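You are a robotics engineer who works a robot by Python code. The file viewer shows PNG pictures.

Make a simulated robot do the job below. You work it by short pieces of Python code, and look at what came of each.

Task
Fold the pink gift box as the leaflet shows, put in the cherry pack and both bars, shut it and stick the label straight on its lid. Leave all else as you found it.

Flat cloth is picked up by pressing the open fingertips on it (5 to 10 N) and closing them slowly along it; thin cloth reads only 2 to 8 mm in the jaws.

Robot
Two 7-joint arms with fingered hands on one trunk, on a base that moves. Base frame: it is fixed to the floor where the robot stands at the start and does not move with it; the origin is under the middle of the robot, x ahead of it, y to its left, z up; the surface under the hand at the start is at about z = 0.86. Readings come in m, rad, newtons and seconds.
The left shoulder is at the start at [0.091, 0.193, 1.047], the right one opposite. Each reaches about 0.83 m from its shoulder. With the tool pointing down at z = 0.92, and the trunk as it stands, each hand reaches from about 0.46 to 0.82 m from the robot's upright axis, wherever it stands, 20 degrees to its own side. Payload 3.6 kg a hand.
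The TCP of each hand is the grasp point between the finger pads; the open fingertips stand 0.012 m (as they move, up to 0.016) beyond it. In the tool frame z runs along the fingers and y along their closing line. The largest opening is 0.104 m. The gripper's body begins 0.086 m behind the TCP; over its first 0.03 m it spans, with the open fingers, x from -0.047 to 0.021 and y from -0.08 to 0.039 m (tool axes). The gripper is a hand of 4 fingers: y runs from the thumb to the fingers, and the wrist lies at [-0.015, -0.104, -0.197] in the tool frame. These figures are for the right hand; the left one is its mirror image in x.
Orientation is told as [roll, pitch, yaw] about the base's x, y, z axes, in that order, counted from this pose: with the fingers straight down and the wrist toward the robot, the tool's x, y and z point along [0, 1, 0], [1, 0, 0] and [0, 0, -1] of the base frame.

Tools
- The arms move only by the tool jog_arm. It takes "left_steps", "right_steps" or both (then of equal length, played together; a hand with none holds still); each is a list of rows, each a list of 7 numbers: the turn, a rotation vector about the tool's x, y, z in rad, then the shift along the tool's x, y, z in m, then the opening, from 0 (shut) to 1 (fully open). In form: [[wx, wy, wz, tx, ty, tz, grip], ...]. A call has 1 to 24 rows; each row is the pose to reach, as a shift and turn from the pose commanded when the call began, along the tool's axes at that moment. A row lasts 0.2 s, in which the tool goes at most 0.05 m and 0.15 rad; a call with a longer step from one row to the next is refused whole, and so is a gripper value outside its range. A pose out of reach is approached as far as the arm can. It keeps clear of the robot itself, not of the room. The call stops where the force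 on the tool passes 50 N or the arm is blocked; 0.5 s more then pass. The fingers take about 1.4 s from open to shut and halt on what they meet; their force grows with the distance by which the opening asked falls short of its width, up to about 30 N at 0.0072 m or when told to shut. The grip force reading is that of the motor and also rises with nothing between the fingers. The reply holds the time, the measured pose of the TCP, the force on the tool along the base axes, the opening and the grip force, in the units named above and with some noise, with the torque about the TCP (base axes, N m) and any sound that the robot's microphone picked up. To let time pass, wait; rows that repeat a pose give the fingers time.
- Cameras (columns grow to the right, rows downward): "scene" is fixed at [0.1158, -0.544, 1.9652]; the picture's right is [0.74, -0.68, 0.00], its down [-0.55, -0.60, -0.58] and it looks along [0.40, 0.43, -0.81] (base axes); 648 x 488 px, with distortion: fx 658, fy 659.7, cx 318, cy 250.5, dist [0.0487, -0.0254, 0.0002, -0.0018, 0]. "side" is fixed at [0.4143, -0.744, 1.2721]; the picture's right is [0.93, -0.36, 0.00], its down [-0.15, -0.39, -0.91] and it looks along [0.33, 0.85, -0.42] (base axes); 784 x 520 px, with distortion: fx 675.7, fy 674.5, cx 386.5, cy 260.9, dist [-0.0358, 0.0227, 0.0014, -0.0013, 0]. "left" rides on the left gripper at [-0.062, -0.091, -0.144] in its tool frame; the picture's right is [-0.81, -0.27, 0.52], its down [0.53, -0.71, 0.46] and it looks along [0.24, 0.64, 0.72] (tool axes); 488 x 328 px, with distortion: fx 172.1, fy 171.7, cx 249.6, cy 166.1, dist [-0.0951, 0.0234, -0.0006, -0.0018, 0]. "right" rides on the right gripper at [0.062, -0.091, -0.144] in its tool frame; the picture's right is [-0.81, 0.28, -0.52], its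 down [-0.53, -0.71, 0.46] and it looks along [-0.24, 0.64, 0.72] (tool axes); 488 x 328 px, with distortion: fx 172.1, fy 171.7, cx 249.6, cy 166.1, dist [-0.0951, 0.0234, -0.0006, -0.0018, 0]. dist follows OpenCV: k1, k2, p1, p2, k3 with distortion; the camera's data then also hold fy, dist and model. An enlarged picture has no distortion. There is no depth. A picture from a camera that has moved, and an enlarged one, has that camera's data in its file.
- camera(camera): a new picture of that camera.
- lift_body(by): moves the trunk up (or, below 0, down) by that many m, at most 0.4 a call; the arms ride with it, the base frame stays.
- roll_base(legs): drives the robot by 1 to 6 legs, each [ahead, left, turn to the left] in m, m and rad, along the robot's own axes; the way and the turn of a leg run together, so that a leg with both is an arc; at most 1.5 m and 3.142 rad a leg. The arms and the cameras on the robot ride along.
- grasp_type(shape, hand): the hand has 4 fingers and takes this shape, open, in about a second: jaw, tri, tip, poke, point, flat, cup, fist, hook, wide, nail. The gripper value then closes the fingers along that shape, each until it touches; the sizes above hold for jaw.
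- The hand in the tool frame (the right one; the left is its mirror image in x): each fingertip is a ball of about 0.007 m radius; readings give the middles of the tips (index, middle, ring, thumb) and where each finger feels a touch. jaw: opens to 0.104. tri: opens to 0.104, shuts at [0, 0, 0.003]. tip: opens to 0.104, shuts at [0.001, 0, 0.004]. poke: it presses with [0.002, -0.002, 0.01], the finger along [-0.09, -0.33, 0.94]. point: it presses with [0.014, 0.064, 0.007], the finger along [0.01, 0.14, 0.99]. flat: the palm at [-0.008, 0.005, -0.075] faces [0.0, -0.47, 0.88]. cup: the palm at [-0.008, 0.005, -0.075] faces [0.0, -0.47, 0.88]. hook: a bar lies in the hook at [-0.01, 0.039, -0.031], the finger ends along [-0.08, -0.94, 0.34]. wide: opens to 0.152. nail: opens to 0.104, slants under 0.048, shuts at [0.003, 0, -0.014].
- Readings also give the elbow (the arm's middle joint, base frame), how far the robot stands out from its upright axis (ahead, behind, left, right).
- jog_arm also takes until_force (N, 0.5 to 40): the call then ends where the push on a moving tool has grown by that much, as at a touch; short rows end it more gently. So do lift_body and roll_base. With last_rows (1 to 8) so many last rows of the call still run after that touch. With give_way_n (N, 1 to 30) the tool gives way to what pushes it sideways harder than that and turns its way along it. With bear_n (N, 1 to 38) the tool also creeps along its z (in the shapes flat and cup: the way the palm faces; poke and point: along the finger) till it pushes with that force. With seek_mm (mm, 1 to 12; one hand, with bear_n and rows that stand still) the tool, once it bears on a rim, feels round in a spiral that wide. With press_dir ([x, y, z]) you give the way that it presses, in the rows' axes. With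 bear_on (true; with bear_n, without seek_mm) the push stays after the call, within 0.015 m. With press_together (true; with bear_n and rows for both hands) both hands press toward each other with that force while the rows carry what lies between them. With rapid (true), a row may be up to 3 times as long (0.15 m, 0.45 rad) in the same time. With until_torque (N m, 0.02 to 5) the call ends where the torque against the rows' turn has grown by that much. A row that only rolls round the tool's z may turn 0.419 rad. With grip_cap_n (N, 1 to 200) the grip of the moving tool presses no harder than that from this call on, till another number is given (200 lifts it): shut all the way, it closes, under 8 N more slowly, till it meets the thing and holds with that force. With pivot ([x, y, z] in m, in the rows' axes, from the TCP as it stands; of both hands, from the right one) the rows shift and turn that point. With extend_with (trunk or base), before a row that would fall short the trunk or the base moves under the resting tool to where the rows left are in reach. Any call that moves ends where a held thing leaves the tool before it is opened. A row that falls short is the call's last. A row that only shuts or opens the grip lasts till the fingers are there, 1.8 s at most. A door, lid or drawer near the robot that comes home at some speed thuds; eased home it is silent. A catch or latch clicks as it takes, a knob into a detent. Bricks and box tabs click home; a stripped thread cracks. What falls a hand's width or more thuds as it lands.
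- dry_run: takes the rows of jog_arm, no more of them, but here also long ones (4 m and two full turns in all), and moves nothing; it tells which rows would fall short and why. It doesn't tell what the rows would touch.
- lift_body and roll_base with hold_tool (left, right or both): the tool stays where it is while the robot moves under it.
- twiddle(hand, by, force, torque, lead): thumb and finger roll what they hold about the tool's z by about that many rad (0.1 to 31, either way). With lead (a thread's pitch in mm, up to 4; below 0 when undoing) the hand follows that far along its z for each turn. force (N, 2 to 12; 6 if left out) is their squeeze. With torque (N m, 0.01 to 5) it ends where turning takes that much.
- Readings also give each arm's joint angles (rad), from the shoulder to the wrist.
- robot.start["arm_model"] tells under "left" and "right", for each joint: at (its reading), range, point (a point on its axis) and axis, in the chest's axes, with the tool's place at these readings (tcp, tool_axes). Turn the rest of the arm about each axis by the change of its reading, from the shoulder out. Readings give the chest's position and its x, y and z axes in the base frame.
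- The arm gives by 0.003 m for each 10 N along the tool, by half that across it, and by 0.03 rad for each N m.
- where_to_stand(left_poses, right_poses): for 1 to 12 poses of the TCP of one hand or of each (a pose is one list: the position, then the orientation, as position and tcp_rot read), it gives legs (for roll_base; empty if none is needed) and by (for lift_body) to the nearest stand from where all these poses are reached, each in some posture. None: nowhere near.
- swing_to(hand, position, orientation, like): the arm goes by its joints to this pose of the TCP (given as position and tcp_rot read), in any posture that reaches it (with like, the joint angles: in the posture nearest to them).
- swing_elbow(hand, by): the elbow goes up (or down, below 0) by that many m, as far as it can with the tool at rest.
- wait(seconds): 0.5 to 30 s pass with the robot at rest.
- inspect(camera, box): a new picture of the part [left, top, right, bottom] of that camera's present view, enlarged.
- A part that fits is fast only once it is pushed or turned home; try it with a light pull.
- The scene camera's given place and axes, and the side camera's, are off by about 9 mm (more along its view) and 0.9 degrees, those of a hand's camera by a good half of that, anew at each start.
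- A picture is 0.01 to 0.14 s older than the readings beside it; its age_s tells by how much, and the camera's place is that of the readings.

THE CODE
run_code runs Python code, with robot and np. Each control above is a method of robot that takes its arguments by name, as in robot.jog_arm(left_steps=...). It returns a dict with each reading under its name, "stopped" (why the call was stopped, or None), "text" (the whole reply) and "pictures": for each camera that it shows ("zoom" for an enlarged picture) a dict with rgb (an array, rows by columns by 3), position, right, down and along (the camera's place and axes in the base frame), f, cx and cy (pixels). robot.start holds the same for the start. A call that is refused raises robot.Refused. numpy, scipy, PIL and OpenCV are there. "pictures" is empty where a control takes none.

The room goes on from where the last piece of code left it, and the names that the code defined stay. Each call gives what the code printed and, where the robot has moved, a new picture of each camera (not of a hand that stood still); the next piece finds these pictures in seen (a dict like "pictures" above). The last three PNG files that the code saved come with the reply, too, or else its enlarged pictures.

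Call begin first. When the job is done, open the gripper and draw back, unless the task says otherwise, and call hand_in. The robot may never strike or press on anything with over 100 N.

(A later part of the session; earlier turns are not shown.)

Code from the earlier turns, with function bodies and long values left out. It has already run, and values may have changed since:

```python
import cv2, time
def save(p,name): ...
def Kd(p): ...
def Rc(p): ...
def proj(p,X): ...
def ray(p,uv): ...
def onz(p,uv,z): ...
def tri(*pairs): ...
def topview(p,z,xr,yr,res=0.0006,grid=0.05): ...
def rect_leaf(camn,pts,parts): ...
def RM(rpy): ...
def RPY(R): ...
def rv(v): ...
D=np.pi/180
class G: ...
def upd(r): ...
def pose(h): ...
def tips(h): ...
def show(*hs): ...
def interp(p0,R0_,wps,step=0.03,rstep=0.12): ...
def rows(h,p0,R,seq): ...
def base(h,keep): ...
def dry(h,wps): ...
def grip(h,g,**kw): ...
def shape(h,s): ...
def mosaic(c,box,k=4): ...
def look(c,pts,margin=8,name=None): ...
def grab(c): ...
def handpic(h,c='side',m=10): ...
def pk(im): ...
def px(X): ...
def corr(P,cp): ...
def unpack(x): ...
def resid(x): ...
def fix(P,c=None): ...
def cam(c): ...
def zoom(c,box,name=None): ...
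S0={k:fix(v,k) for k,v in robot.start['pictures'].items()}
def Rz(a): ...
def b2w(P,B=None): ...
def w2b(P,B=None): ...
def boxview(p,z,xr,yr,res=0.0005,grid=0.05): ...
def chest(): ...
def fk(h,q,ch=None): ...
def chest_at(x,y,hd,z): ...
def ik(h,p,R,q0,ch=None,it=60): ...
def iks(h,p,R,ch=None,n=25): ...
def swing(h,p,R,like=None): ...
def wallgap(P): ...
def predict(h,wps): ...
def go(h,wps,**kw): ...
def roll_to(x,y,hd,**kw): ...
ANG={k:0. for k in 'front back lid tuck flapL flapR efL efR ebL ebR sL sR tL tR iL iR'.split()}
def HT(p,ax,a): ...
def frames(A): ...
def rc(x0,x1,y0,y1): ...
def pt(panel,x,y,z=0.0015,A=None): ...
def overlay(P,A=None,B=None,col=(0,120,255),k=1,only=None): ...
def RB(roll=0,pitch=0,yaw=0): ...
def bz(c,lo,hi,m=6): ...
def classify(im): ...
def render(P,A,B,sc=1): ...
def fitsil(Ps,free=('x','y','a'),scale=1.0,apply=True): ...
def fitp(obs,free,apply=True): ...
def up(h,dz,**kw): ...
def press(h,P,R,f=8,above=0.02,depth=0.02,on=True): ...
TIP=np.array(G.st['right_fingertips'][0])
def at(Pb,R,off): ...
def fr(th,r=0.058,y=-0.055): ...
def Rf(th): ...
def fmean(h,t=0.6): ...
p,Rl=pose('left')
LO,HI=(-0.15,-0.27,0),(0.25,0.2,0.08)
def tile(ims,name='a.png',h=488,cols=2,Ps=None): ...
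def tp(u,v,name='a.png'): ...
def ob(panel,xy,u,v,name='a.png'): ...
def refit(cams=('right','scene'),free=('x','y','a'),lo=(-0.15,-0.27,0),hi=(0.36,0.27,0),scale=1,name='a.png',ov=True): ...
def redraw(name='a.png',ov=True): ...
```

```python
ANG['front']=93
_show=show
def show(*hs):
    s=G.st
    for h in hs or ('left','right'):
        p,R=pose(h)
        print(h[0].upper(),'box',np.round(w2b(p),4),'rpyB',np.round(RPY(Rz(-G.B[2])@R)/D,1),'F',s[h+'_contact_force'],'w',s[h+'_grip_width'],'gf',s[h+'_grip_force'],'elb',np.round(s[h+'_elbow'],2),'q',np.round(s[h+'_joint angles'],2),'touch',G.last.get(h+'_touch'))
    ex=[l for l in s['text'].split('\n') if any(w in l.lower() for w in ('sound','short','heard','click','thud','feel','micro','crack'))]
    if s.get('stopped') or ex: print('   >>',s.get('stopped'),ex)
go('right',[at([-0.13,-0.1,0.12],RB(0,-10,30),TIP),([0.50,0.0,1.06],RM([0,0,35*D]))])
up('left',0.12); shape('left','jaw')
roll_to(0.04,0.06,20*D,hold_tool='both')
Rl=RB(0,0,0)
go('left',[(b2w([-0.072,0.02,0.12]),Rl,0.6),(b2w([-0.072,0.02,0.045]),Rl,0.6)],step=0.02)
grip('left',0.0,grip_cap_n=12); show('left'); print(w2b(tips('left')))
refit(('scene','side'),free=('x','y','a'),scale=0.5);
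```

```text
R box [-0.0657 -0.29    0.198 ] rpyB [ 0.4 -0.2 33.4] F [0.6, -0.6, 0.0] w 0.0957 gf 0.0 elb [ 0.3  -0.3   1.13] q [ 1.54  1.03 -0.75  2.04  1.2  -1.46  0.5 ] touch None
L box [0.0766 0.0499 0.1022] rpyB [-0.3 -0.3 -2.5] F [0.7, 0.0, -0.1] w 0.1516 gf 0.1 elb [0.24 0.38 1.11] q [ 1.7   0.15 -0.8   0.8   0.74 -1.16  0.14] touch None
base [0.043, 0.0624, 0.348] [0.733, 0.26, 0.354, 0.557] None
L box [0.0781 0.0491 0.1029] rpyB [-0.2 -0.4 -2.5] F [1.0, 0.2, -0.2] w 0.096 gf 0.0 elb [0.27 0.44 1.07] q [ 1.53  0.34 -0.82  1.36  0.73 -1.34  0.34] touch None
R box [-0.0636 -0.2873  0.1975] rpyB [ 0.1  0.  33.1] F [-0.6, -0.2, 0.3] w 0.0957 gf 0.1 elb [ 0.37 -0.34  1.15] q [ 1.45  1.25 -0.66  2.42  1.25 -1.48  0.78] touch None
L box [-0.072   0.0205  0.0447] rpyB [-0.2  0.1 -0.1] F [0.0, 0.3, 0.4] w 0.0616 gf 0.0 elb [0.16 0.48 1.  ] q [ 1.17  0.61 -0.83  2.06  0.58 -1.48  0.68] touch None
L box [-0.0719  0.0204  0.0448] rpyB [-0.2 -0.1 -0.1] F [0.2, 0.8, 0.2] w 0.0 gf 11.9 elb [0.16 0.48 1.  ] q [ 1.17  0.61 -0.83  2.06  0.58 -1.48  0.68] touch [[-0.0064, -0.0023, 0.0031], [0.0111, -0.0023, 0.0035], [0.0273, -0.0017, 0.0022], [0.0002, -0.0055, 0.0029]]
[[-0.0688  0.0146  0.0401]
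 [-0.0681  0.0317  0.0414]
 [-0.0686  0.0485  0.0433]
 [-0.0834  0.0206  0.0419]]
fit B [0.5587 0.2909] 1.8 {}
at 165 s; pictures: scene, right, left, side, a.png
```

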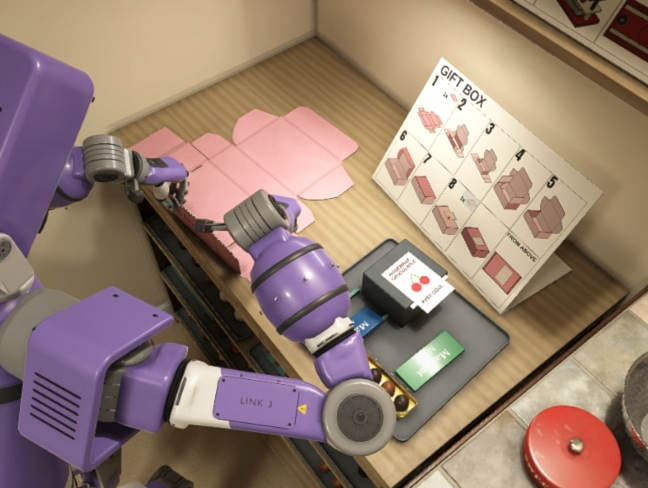

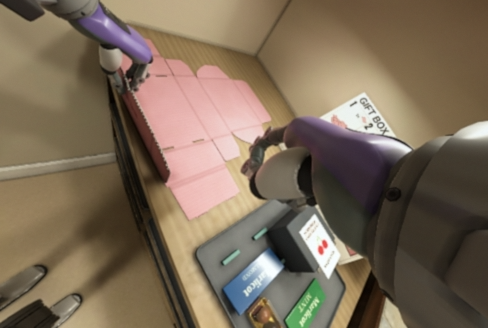

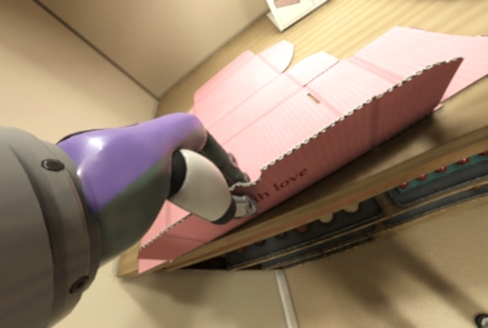

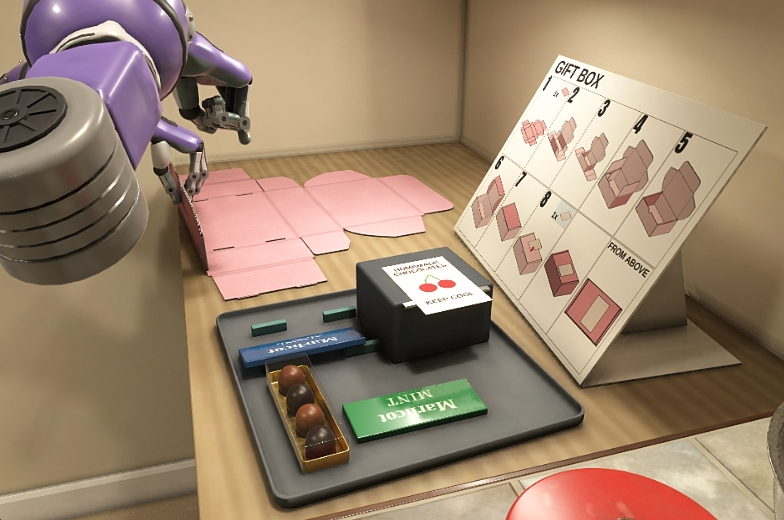

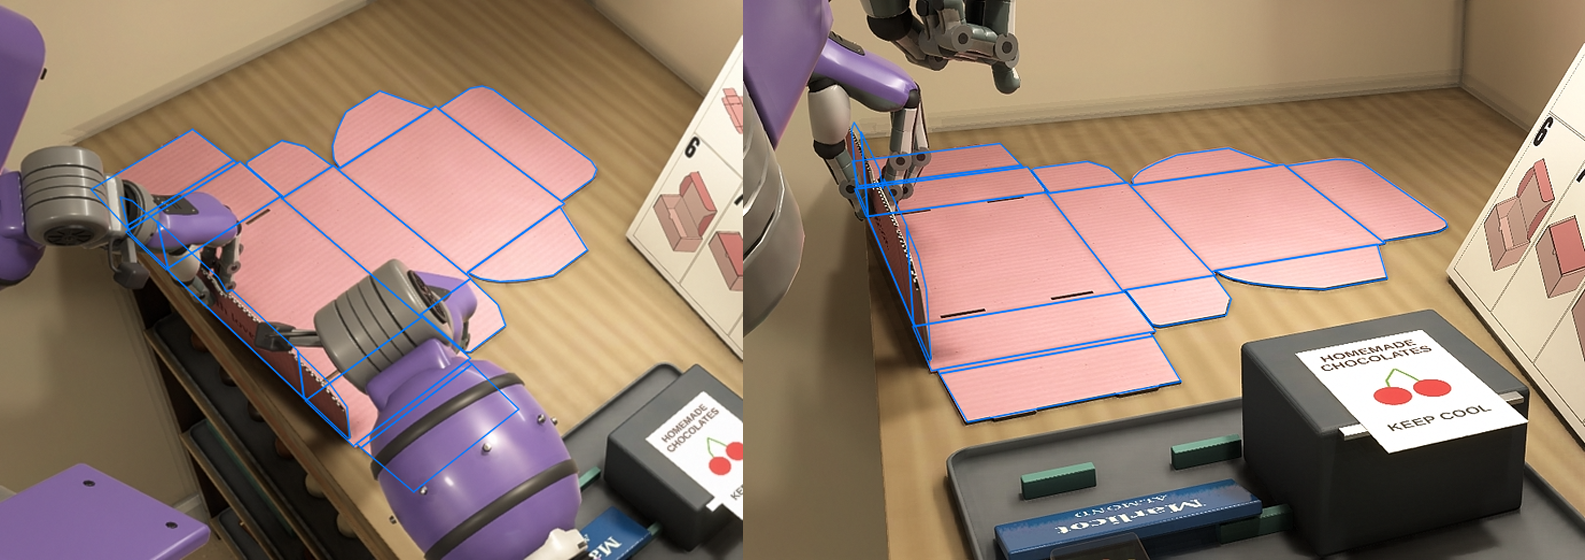

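```python
def carry(h,Bn,n=8,dz=0.0,go_=True,**kw):
    p,R=pose(h); pb=w2b(p); Rb=Rz(-G.B[2])@R; Bn=np.array(Bn,float)
    W=[(b2w(pb+[0,0,dz],G.B+(Bn-G.B)*s),Rz((G.B+(Bn-G.B)*s)[2])@Rb) for s in np.linspace(0,1,n+1)[1:]]
    if dz: W.append((b2w(pb,Bn),Rz(Bn[2])@Rb))
    print(predict(h,W))
    if go_:
        r=go(h,W,step=0.012,rstep=0.05,quiet=True,**kw); G.B=Bn; show(h)
carry('left',[0.548,0.298,-19*D])
refit(('scene','side'),free=('x','y','a'),scale=0.5);
```

```text
{'ok': True, 'gap': np.float64(0.152), 'margin': np.float64(0.46), 'q': array([ 1.2 ,  0.74, -0.79,  1.94,  0.94, -1.26,  0.2 ]), 'elb': array([0.14, 0.51, 1.03])}
L box [-0.072   0.0198  0.0459] rpyB [-0.3 -0.2  0.3] F [1.3, 0.5, 0.5] w 0.0 gf 11.4 elb [0.14 0.51 1.02] q [ 1.19  0.73 -0.78  1.94  0.93 -1.26  0.21] touch [[-0.0072, 0.0005, 0.0047], [0.0089, -0.0043, 0.0027], None, [-0.0003, -0.0057, 0.0026]]
fit B [0.5541 0.3115] -6.3 {}
at 167 s; pictures: scene, left, side, a.png
```

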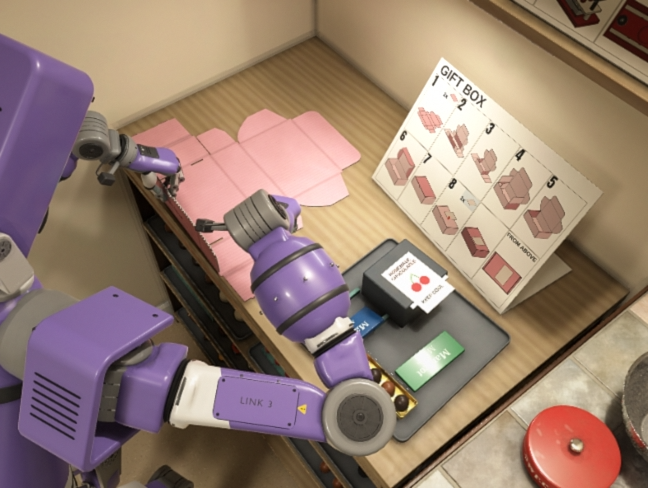

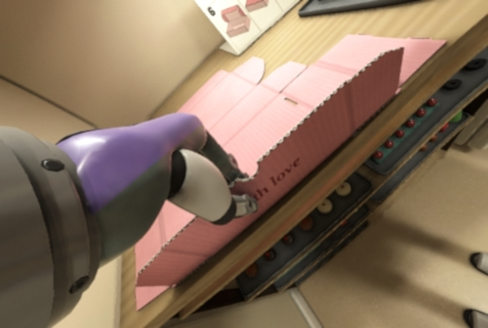

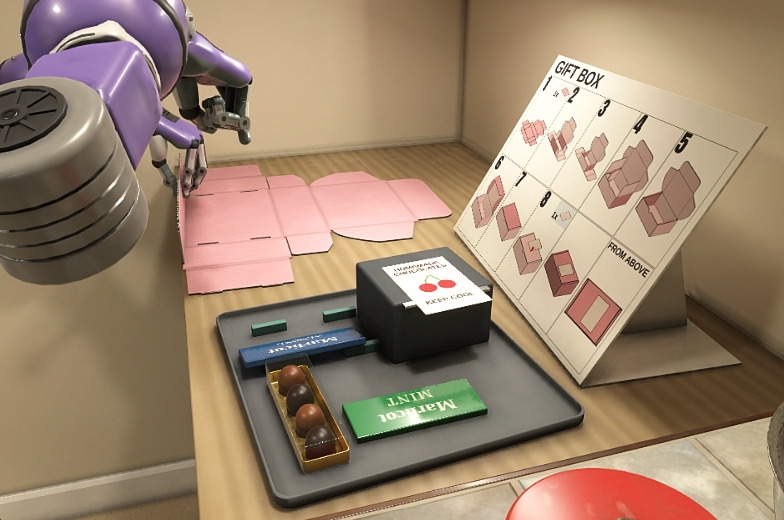

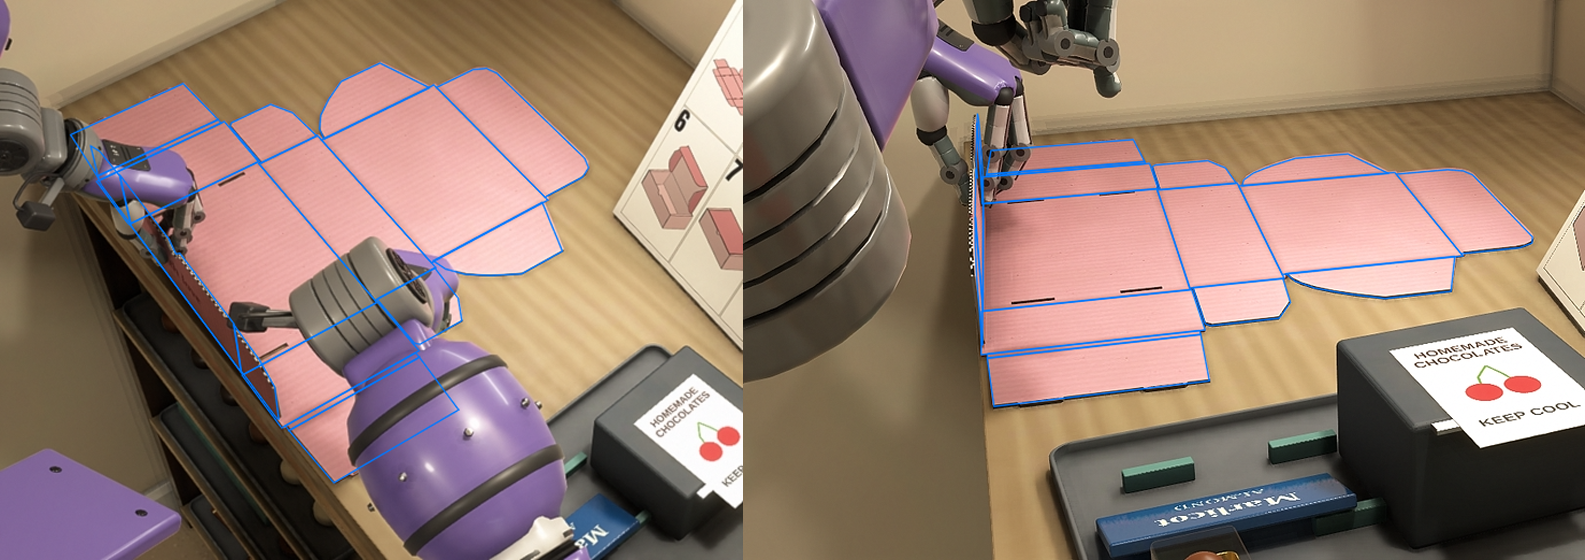

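```python
grip('left',0.0,grip_cap_n=28); fmean('left',1.0); show('left')
refit(('scene','side'),free=('x','y','a'),scale=0.5); show('left')
```

```text
L box [-0.0703  0.0209  0.0458] rpyB [ -0.3  -0.3 -12.5] F [1.0, -0.3, 0.0] w 0.0 gf 28.2 elb [0.14 0.51 1.02] q [ 1.19  0.73 -0.78  1.94  0.93 -1.25  0.21] touch [[-0.0073, -0.0002, 0.0042], [0.0098, -0.0032, 0.0032], [0.0259, -0.0069, -0.0006], [-0.0001, -0.0043, 0.0021]]
fit B [0.5535 0.3113] -6.8 {}
L box [-0.07    0.0206  0.0458] rpyB [ -0.3  -0.3 -12.1] F [1.0, -0.3, 0.0] w 0.0 gf 28.2 elb [0.14 0.51 1.02] q [ 1.19  0.73 -0.78  1.94  0.93 -1.25  0.21] touch [[-0.0073, -0.0002, 0.0042], [0.0098, -0.0032, 0.0032], [0.0259, -0.0069, -0.0006], [-0.0001, -0.0043, 0.0021]]
at 168 s; pictures: scene, side, a.png
```

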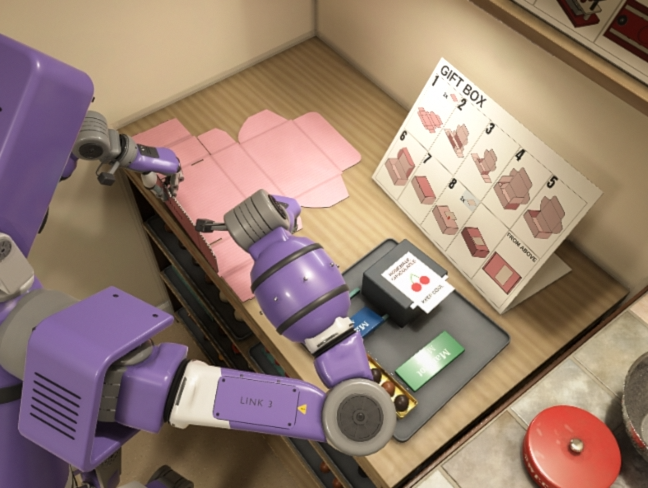

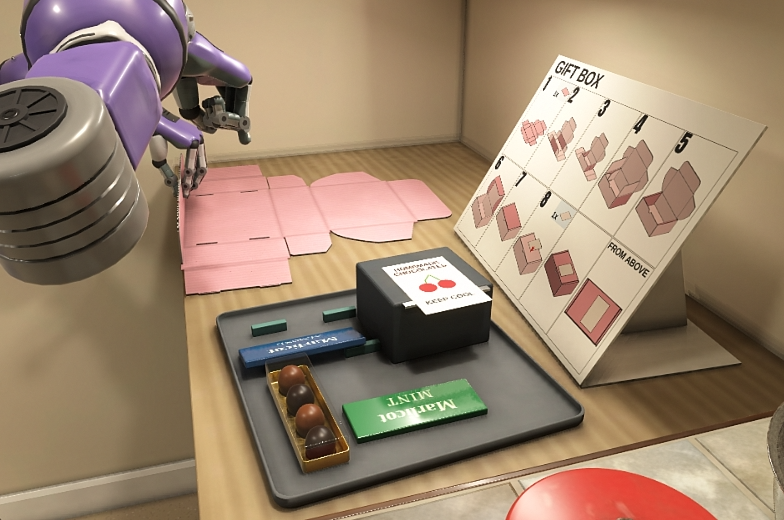

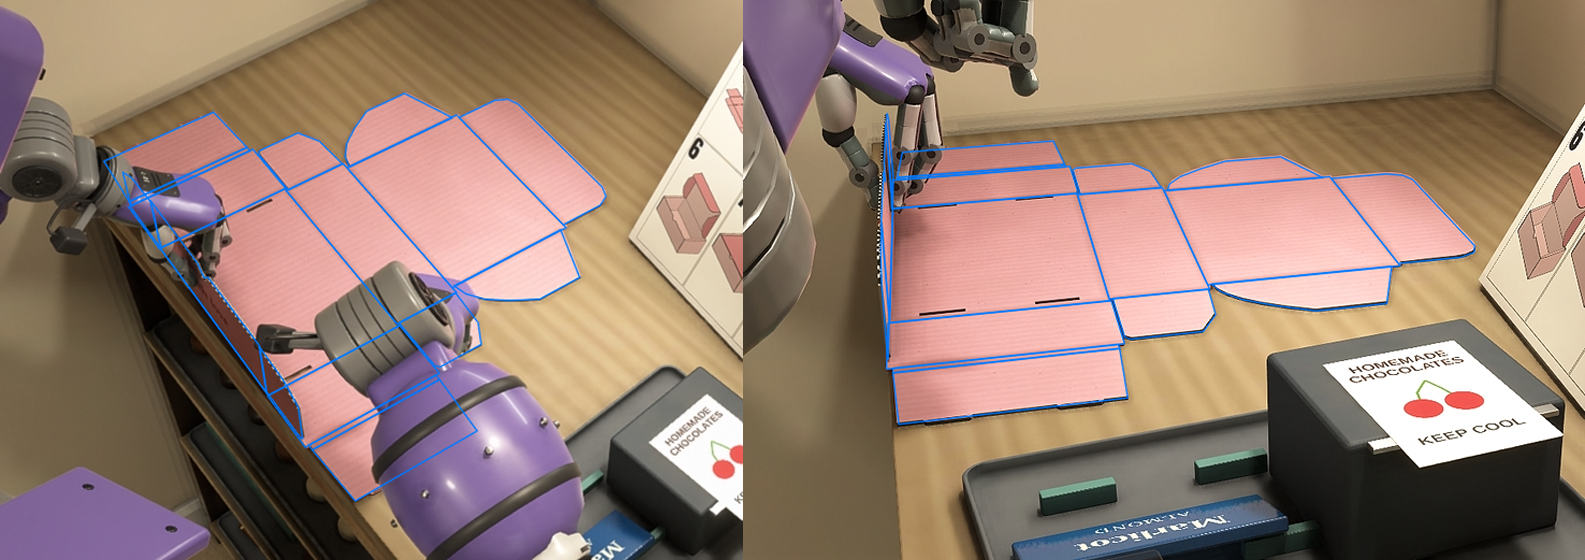

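```python
grip('left',0.6,grip_cap_n=200); up('left',0.08,quiet=True)
Rl=RB(0,-1,0)
go('left',[(b2w([0.003,0.0,0.13]),Rl,0.9)])
roll_to(0.10,0.07,25*D,hold_tool='left')
refit(('scene','right'),free=('x','y','a'),scale=0.5)
press('left',[0.003,0.0,0.014],RB(0,-1,0),f=16,above=0.015); print(w2b(tips('left')))
shape('right','nail'); grip('right',0.45); fmean('right',0.8); print(G.st['right_fingertips'])
TH=np.array(G.st['right_fingertips'][3])
Rs=RB(0,-5,62)
w=at([0.232,-0.183,0.012],Rs,TH); print(predict('right',[w])); dry('right',[w]);
```

```text
L box [ 0.0011 -0.002   0.1312] rpyB [ 0.3 -0.7  0.2] F [0.3, -0.1, -0.6] w 0.0933 gf 0.0 elb [0.23 0.47 1.06] q [ 1.48  0.5  -0.84  1.8   0.82 -1.49  0.47] touch None
base [0.0996, 0.0683, 0.438] [0.591, 0.26, 0.394, 0.556] None
L box [ 0.0015 -0.0009  0.1279] rpyB [ 0.2 -1.   0.1] F [-0.4, -0.3, -0.2] w 0.0933 gf 0.0 elb [0.24 0.5  1.05] q [ 1.43  0.49 -0.86  1.98  0.81 -1.55  0.54] touch None
R box [ 0.041  -0.2584  0.1986] rpyB [ 0.1 -0.1 46.8] F [0.2, -0.3, -0.1] w 0.0957 gf 0.2 elb [ 0.46 -0.3   1.15] q [ 1.45  1.25 -0.66  2.42  1.26 -1.48  0.78] touch None
fit B [0.554  0.3113] -7.0 {}
L box [0.0062 0.0001 0.0113] rpyB [-0.3 -1.7  0.1] F [-2.5, 1.9, 16.2] w 0.094 gf 0.0 elb [0.21 0.48 1.  ] q [ 1.21  0.51 -0.94  1.87  0.62 -1.27  0.48] touch [None, [0.0099, 0.0551, 0.0111], None, [0.0001, -0.056, 0.0079]]
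[[ 0.0605 -0.0051  0.0089]
 [ 0.0592  0.0109  0.0101]
 [ 0.061   0.0273  0.012 ]
 [-0.0495 -0.0001  0.0064]]
[[0.0012, 0.0312, -0.0137], [-0.0087, -0.0043, -0.0467], [-0.0252, -0.0074, -0.0551], [0.0001, -0.0297, -0.0135]]
{'ok': True, 'gap': np.float64(0.57), 'margin': np.float64(0.16), 'q': array([ 1.35,  0.75, -0.88,  1.29,  1.2 , -0.88, -0.21]), 'elb': array([ 0.5 , -0.17,  1.05])}
every row is in reach
right fingertips at the last pose, as now bent (base frame): [[0.796, 0.15, 0.878], [0.783, 0.114, 0.908], [0.794, 0.101, 0.916], [0.761, 0.1, 0.873]]
at 183 s; pictures: scene, right, left, side, a.png
```

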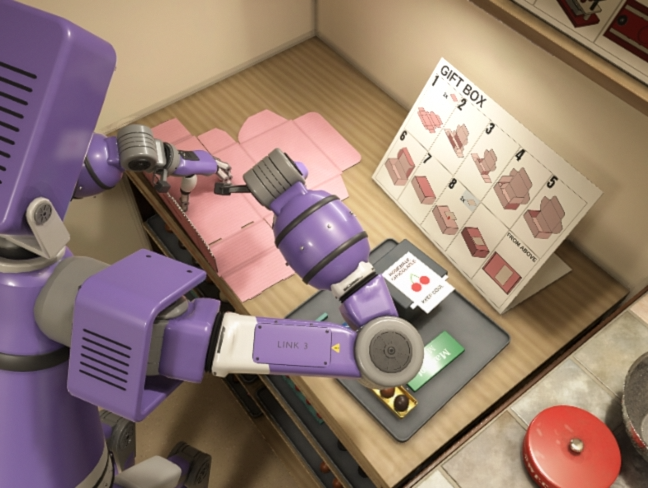

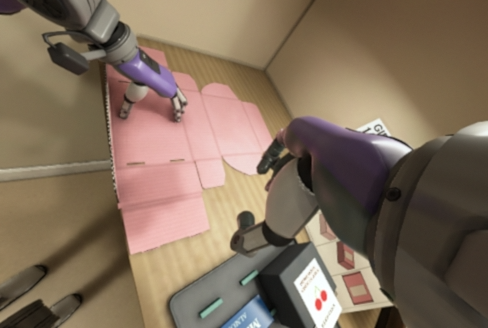

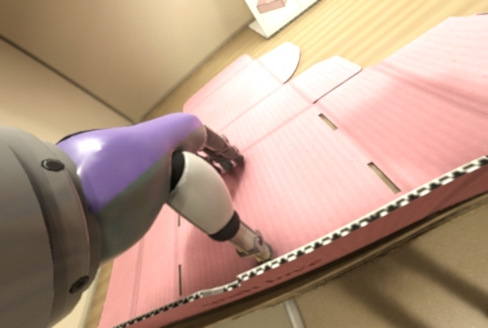

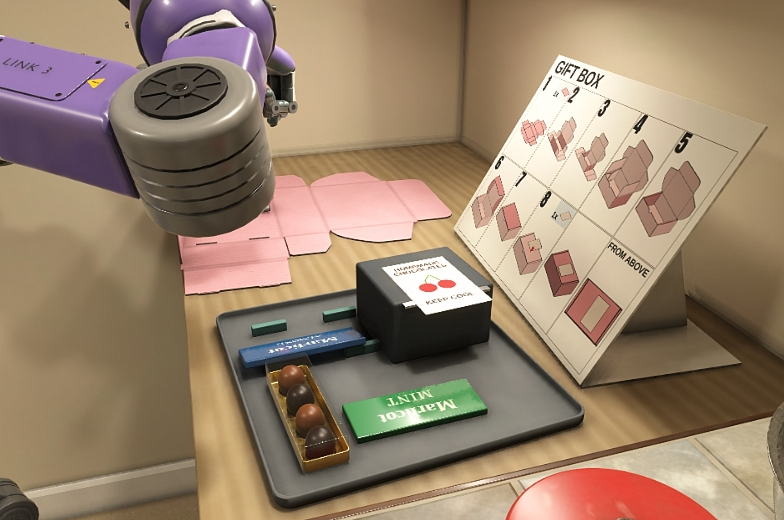

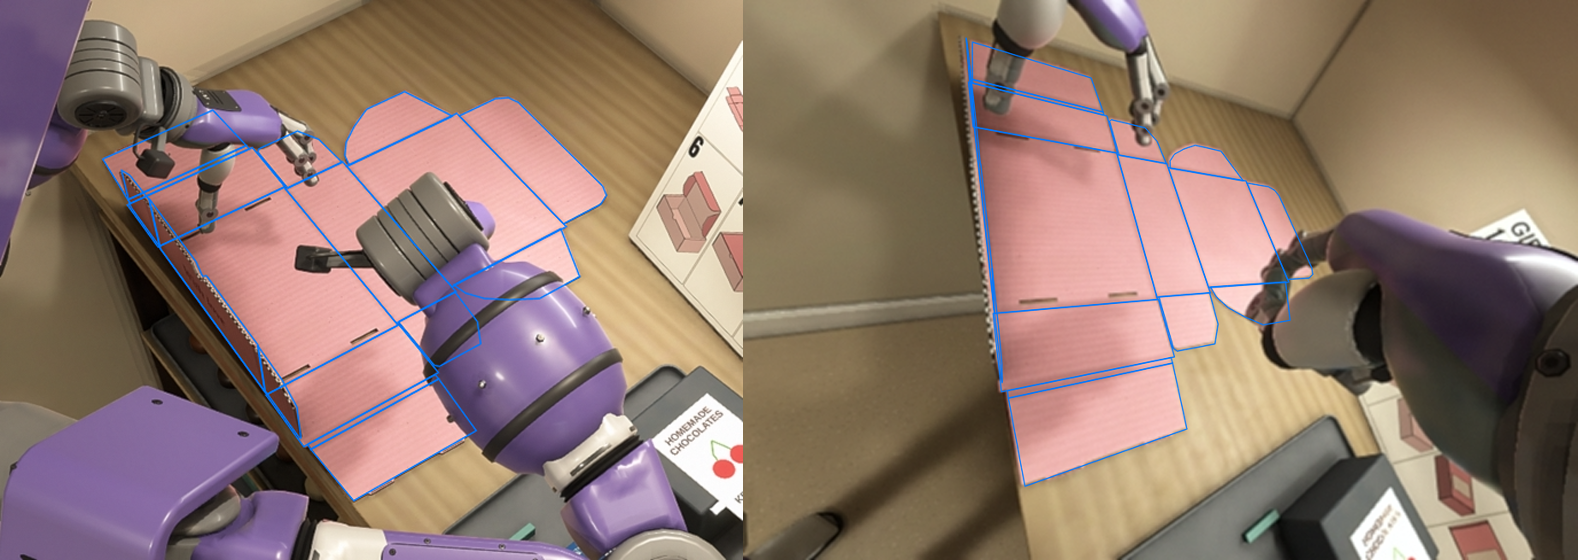

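```python
go('right',[at([0.228,-0.183,0.10],Rs,TH),at([0.228,-0.183,0.022],Rs,TH)])
go('right',[at([0.228,-0.183,0.0],Rs,TH)],step=0.002,until_force=2.5)
print(w2b(tips('right')))
a=bz('right',(0.19,-0.21,0),(0.27,-0.13,0.02),m=2); b=bz('side',(0.17,-0.22,0),(0.29,-0.12,0.04))
G.Ps=[a,b]; redraw()
```

```text
R box [ 0.2434 -0.1572  0.0122] rpyB [-0.1 -5.  62. ] F [0.3, 1.5, -0.3] w 0.0469 gf 0.0 elb [ 0.5  -0.17  1.05] q [ 1.34  0.75 -0.84  1.33  1.18 -0.92 -0.19] touch None
R box [ 0.2423 -0.1562 -0.0047] rpyB [-0.2 -5.  62. ] F [-0.2, -1.3, 1.1] w 0.0469 gf 0.0 elb [ 0.5  -0.17  1.05] q [ 1.31  0.74 -0.84  1.31  1.17 -0.89 -0.2 ] touch [None, None, None, [-0.0019, -0.0316, -0.0065]]
   >> stopped in row 10 (right hand): the force on the tool changed by as much as was asked; the commanded pose now lies on the row's line, as far along as the tool got []
[[ 0.2553 -0.1293  0.0117]
 [ 0.246  -0.1677  0.0415]
 [ 0.2587 -0.1788  0.0496]
 [ 0.2265 -0.1842  0.0075]]
at 188 s; pictures: scene, right, side, a.png
```

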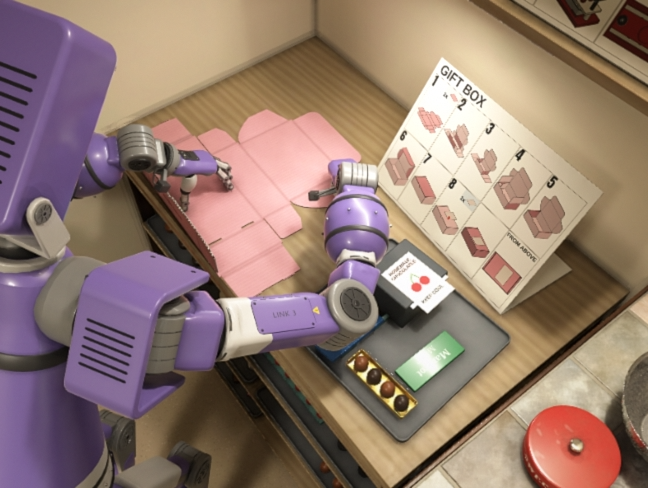

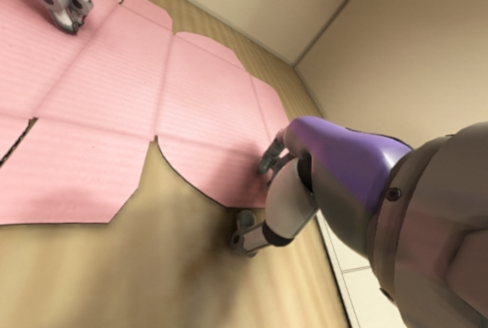

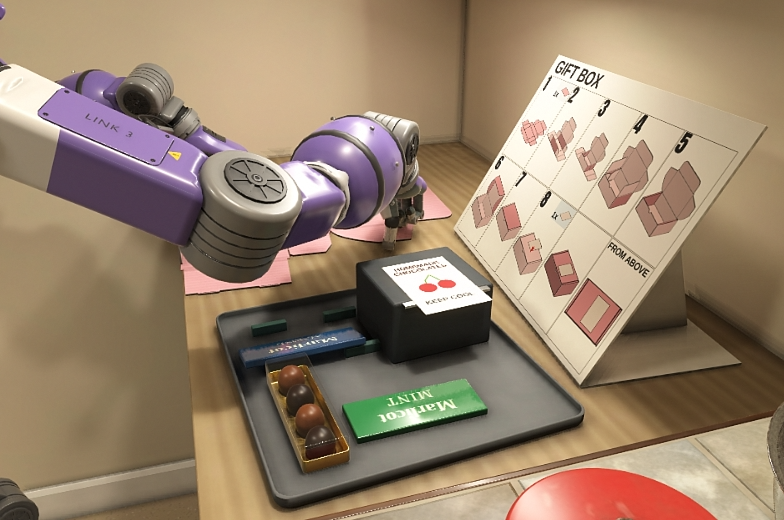

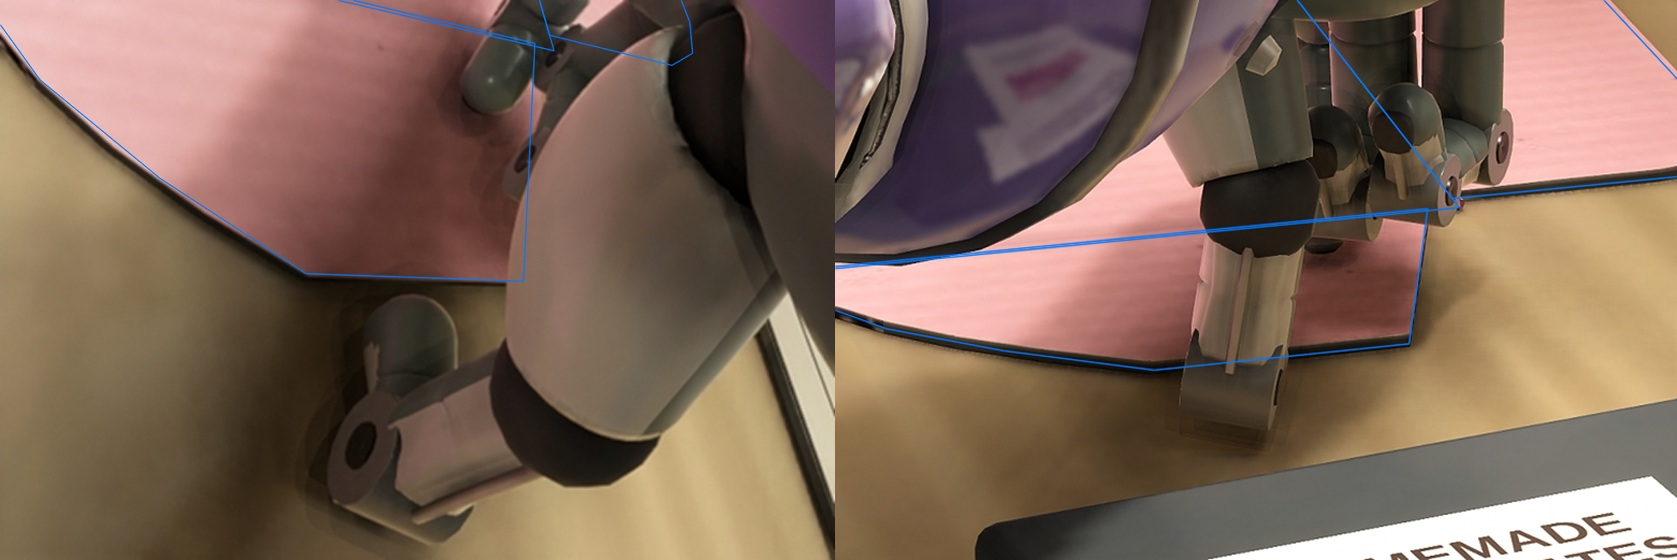

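```python
p,R=pose('right'); dirn=Rz(G.B[2])@[np.cos(70*D),np.sin(70*D),0]
go('right',[(p,Rs)]*2,bear_n=3)
for k in range(3):
    p,_=pose('right')
    go('right',[(p+dirn*0.007,Rs),(p+dirn*0.007,Rs),(p+dirn*0.007,Rs)],step=0.0018,bear_n=3); print(w2b(tips('right'))[3])
a=bz('right',(0.19,-0.21,0),(0.27,-0.13,0.02),m=2); b=bz('side',(0.17,-0.22,0),(0.29,-0.12,0.04))
G.Ps=[a,b]; redraw()
```

```text
R box [ 0.2427 -0.1564 -0.0048] rpyB [ 0.5 -4.7 61.9] F [1.0, -0.1, 1.4] w 0.0471 gf 0.0 elb [ 0.5  -0.17  1.05] q [ 1.32  0.73 -0.84  1.29  1.18 -0.9  -0.21] touch [None, None, None, [-0.0024, -0.0288, -0.006]]
R box [ 0.2447 -0.1492 -0.0039] rpyB [-0.5 -4.9 61.9] F [-0.3, -1.9, 2.2] w 0.0464 gf 0.1 elb [ 0.5  -0.16  1.04] q [ 1.32  0.72 -0.85  1.28  1.16 -0.89 -0.21] touch [None, None, None, [-0.001, -0.0309, -0.0073]]
[ 0.2288 -0.1771  0.0084]
R box [ 0.2484 -0.1454 -0.0041] rpyB [ 0.1 -4.8 62.5] F [-0.1, -4.0, 2.6] w 0.0466 gf 0.1 elb [ 0.5  -0.16  1.05] q [ 1.34  0.7  -0.84  1.24  1.18 -0.9  -0.24] touch [None, None, None, [0.0027, -0.0279, -0.0065]]
[ 0.2329 -0.1735  0.0083]
R box [ 0.2508 -0.1378 -0.0048] rpyB [ 0.4 -5.2 62.1] F [-0.9, -5.8, 1.8] w 0.047 gf 0.1 elb [ 0.51 -0.15  1.04] q [ 1.35  0.68 -0.84  1.22  1.17 -0.89 -0.24] touch [None, None, None, [0.0027, -0.0277, -0.0069]]
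[ 0.2355 -0.1659  0.0066]
at 194 s; pictures: scene, right, side, a.png
```

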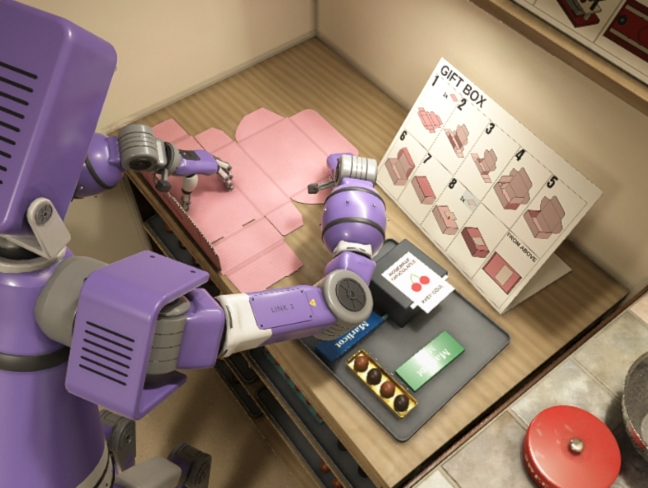

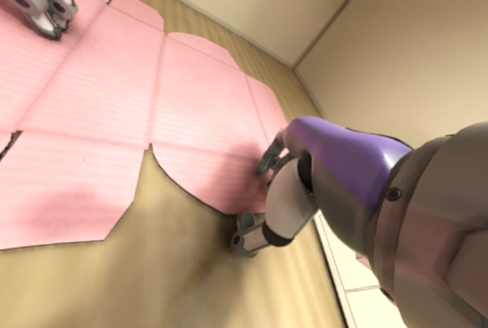

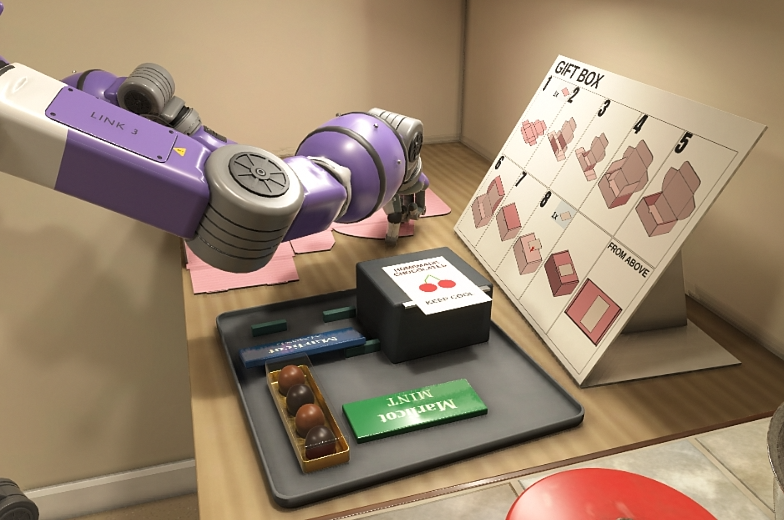

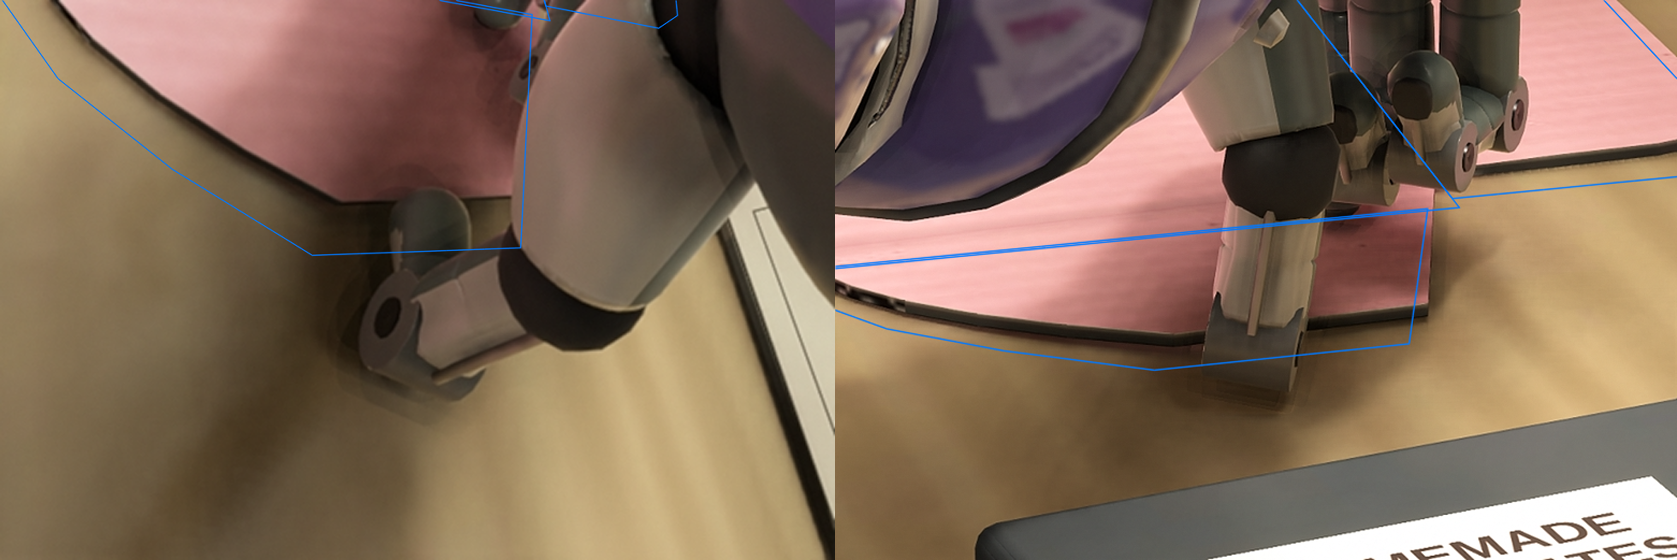

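```python
p,_=pose('right')
go('right',[(p+dirn*0.006+[0,0,0.012],Rs)],step=0.0015); print(w2b(tips('right'))[3])
a=bz('right',(0.19,-0.21,0),(0.27,-0.13,0.02),m=2); b=bz('left',(0.2,-0.2,0),(0.27,-0.13,0.03),m=2)
G.Ps=[a,b]; redraw(ov=False)
```

```text
R box [ 0.2516 -0.1325  0.0091] rpyB [-0.3 -5.6 61.7] F [0.9, 0.4, 0.8] w 0.047 gf 0.0 elb [ 0.51 -0.15  1.05] q [ 1.37  0.67 -0.84  1.24  1.14 -0.91 -0.2 ] touch None
[ 0.2353 -0.1606  0.0202]
at 197 s; pictures: scene, right, side, a.png
```

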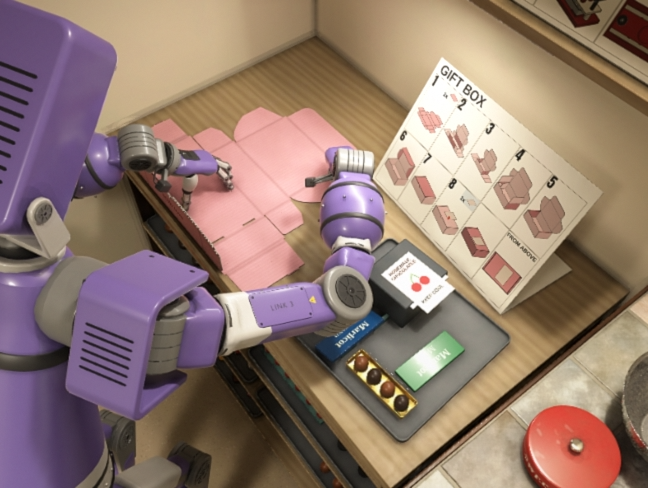

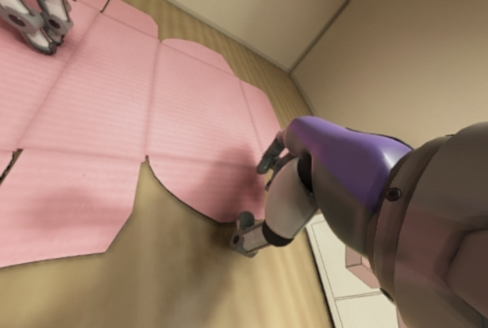

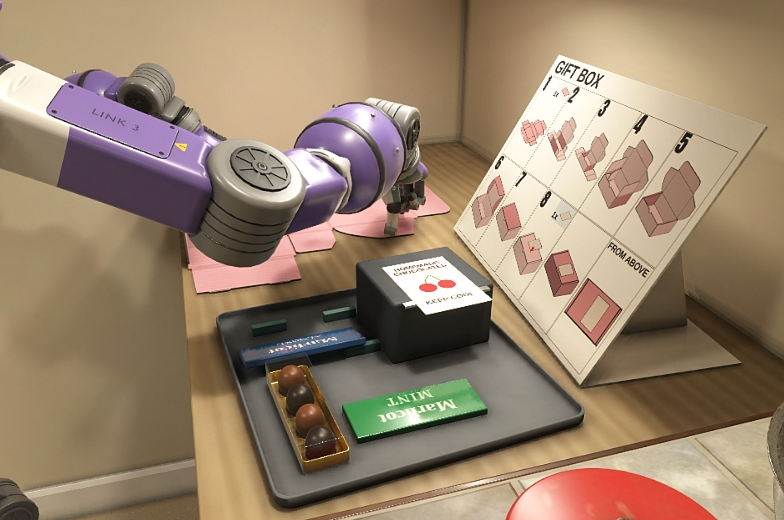

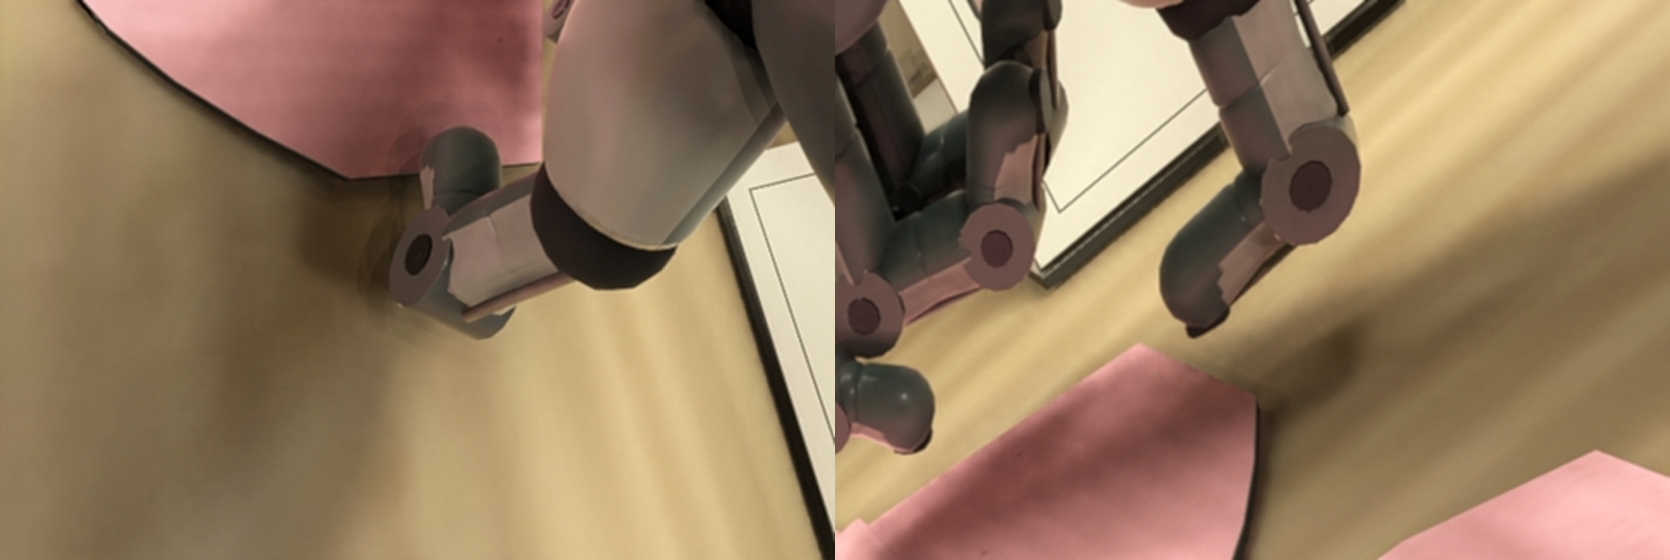

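```python
go('right',[at([0.2,-0.22,0.12],Rs,TH)])
refit(('scene','right'),free=('x','y','a'),scale=1,name='b.png')
print(tri((S0['scene'],(363,272)),(S0['side'],(357,262))),tri((S0['scene'],(405,239)),(S0['side'],(449,247))),tri((S0['scene'],(449,274)),(S0['side'],(491,287))))
print('label',tri((S0['scene'],(382,274)),(S0['side'],(383,267))),tri((S0['scene'],(408,252)),(S0['side'],(443,257))),tri((S0['scene'],(455,290)),(S0['side'],(492,300))),tri((S0['scene'],(428,314)),(S0['side'],(424,313))))
Ps=[bz('left',(-0.09,-0.2,0),(-0.06,0.05,0.08)),bz('right',(-0.09,-0.2,0),(-0.06,0.2,0.08))]; G.Ps=Ps; ANG['front']=85; redraw()
```

```text
R box [ 0.2155 -0.1899  0.1089] rpyB [-0.1 -4.9 61.6] F [0.2, 0.7, 0.4] w 0.047 gf 0.1 elb [ 0.5  -0.22  1.09] q [ 1.38  0.92 -0.75  1.63  1.22 -1.12 -0.03] touch None
fit B [0.5542 0.3116] -4.0 {}
(array([ 0.6398, -0.087 ,  0.9403]), [0.0, 0.0]) (array([ 0.7572, -0.0854,  0.9387]), [0.0014, 0.0014]) (array([ 0.755 , -0.1976,  0.9408]), [0.0014, 0.0014])
label (array([ 0.6614, -0.1151,  0.9431]), [0.0003, 0.0003]) (array([ 0.7371, -0.1116,  0.9405]), [0.0008, 0.0008]) (array([ 0.7362, -0.2297,  0.9444]), [0.0002, 0.0002]) (array([ 0.6596, -0.2318,  0.9467]), [0.0006, 0.0006])
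at 198 s; pictures: scene, right, left, side, b.png, a.png
```

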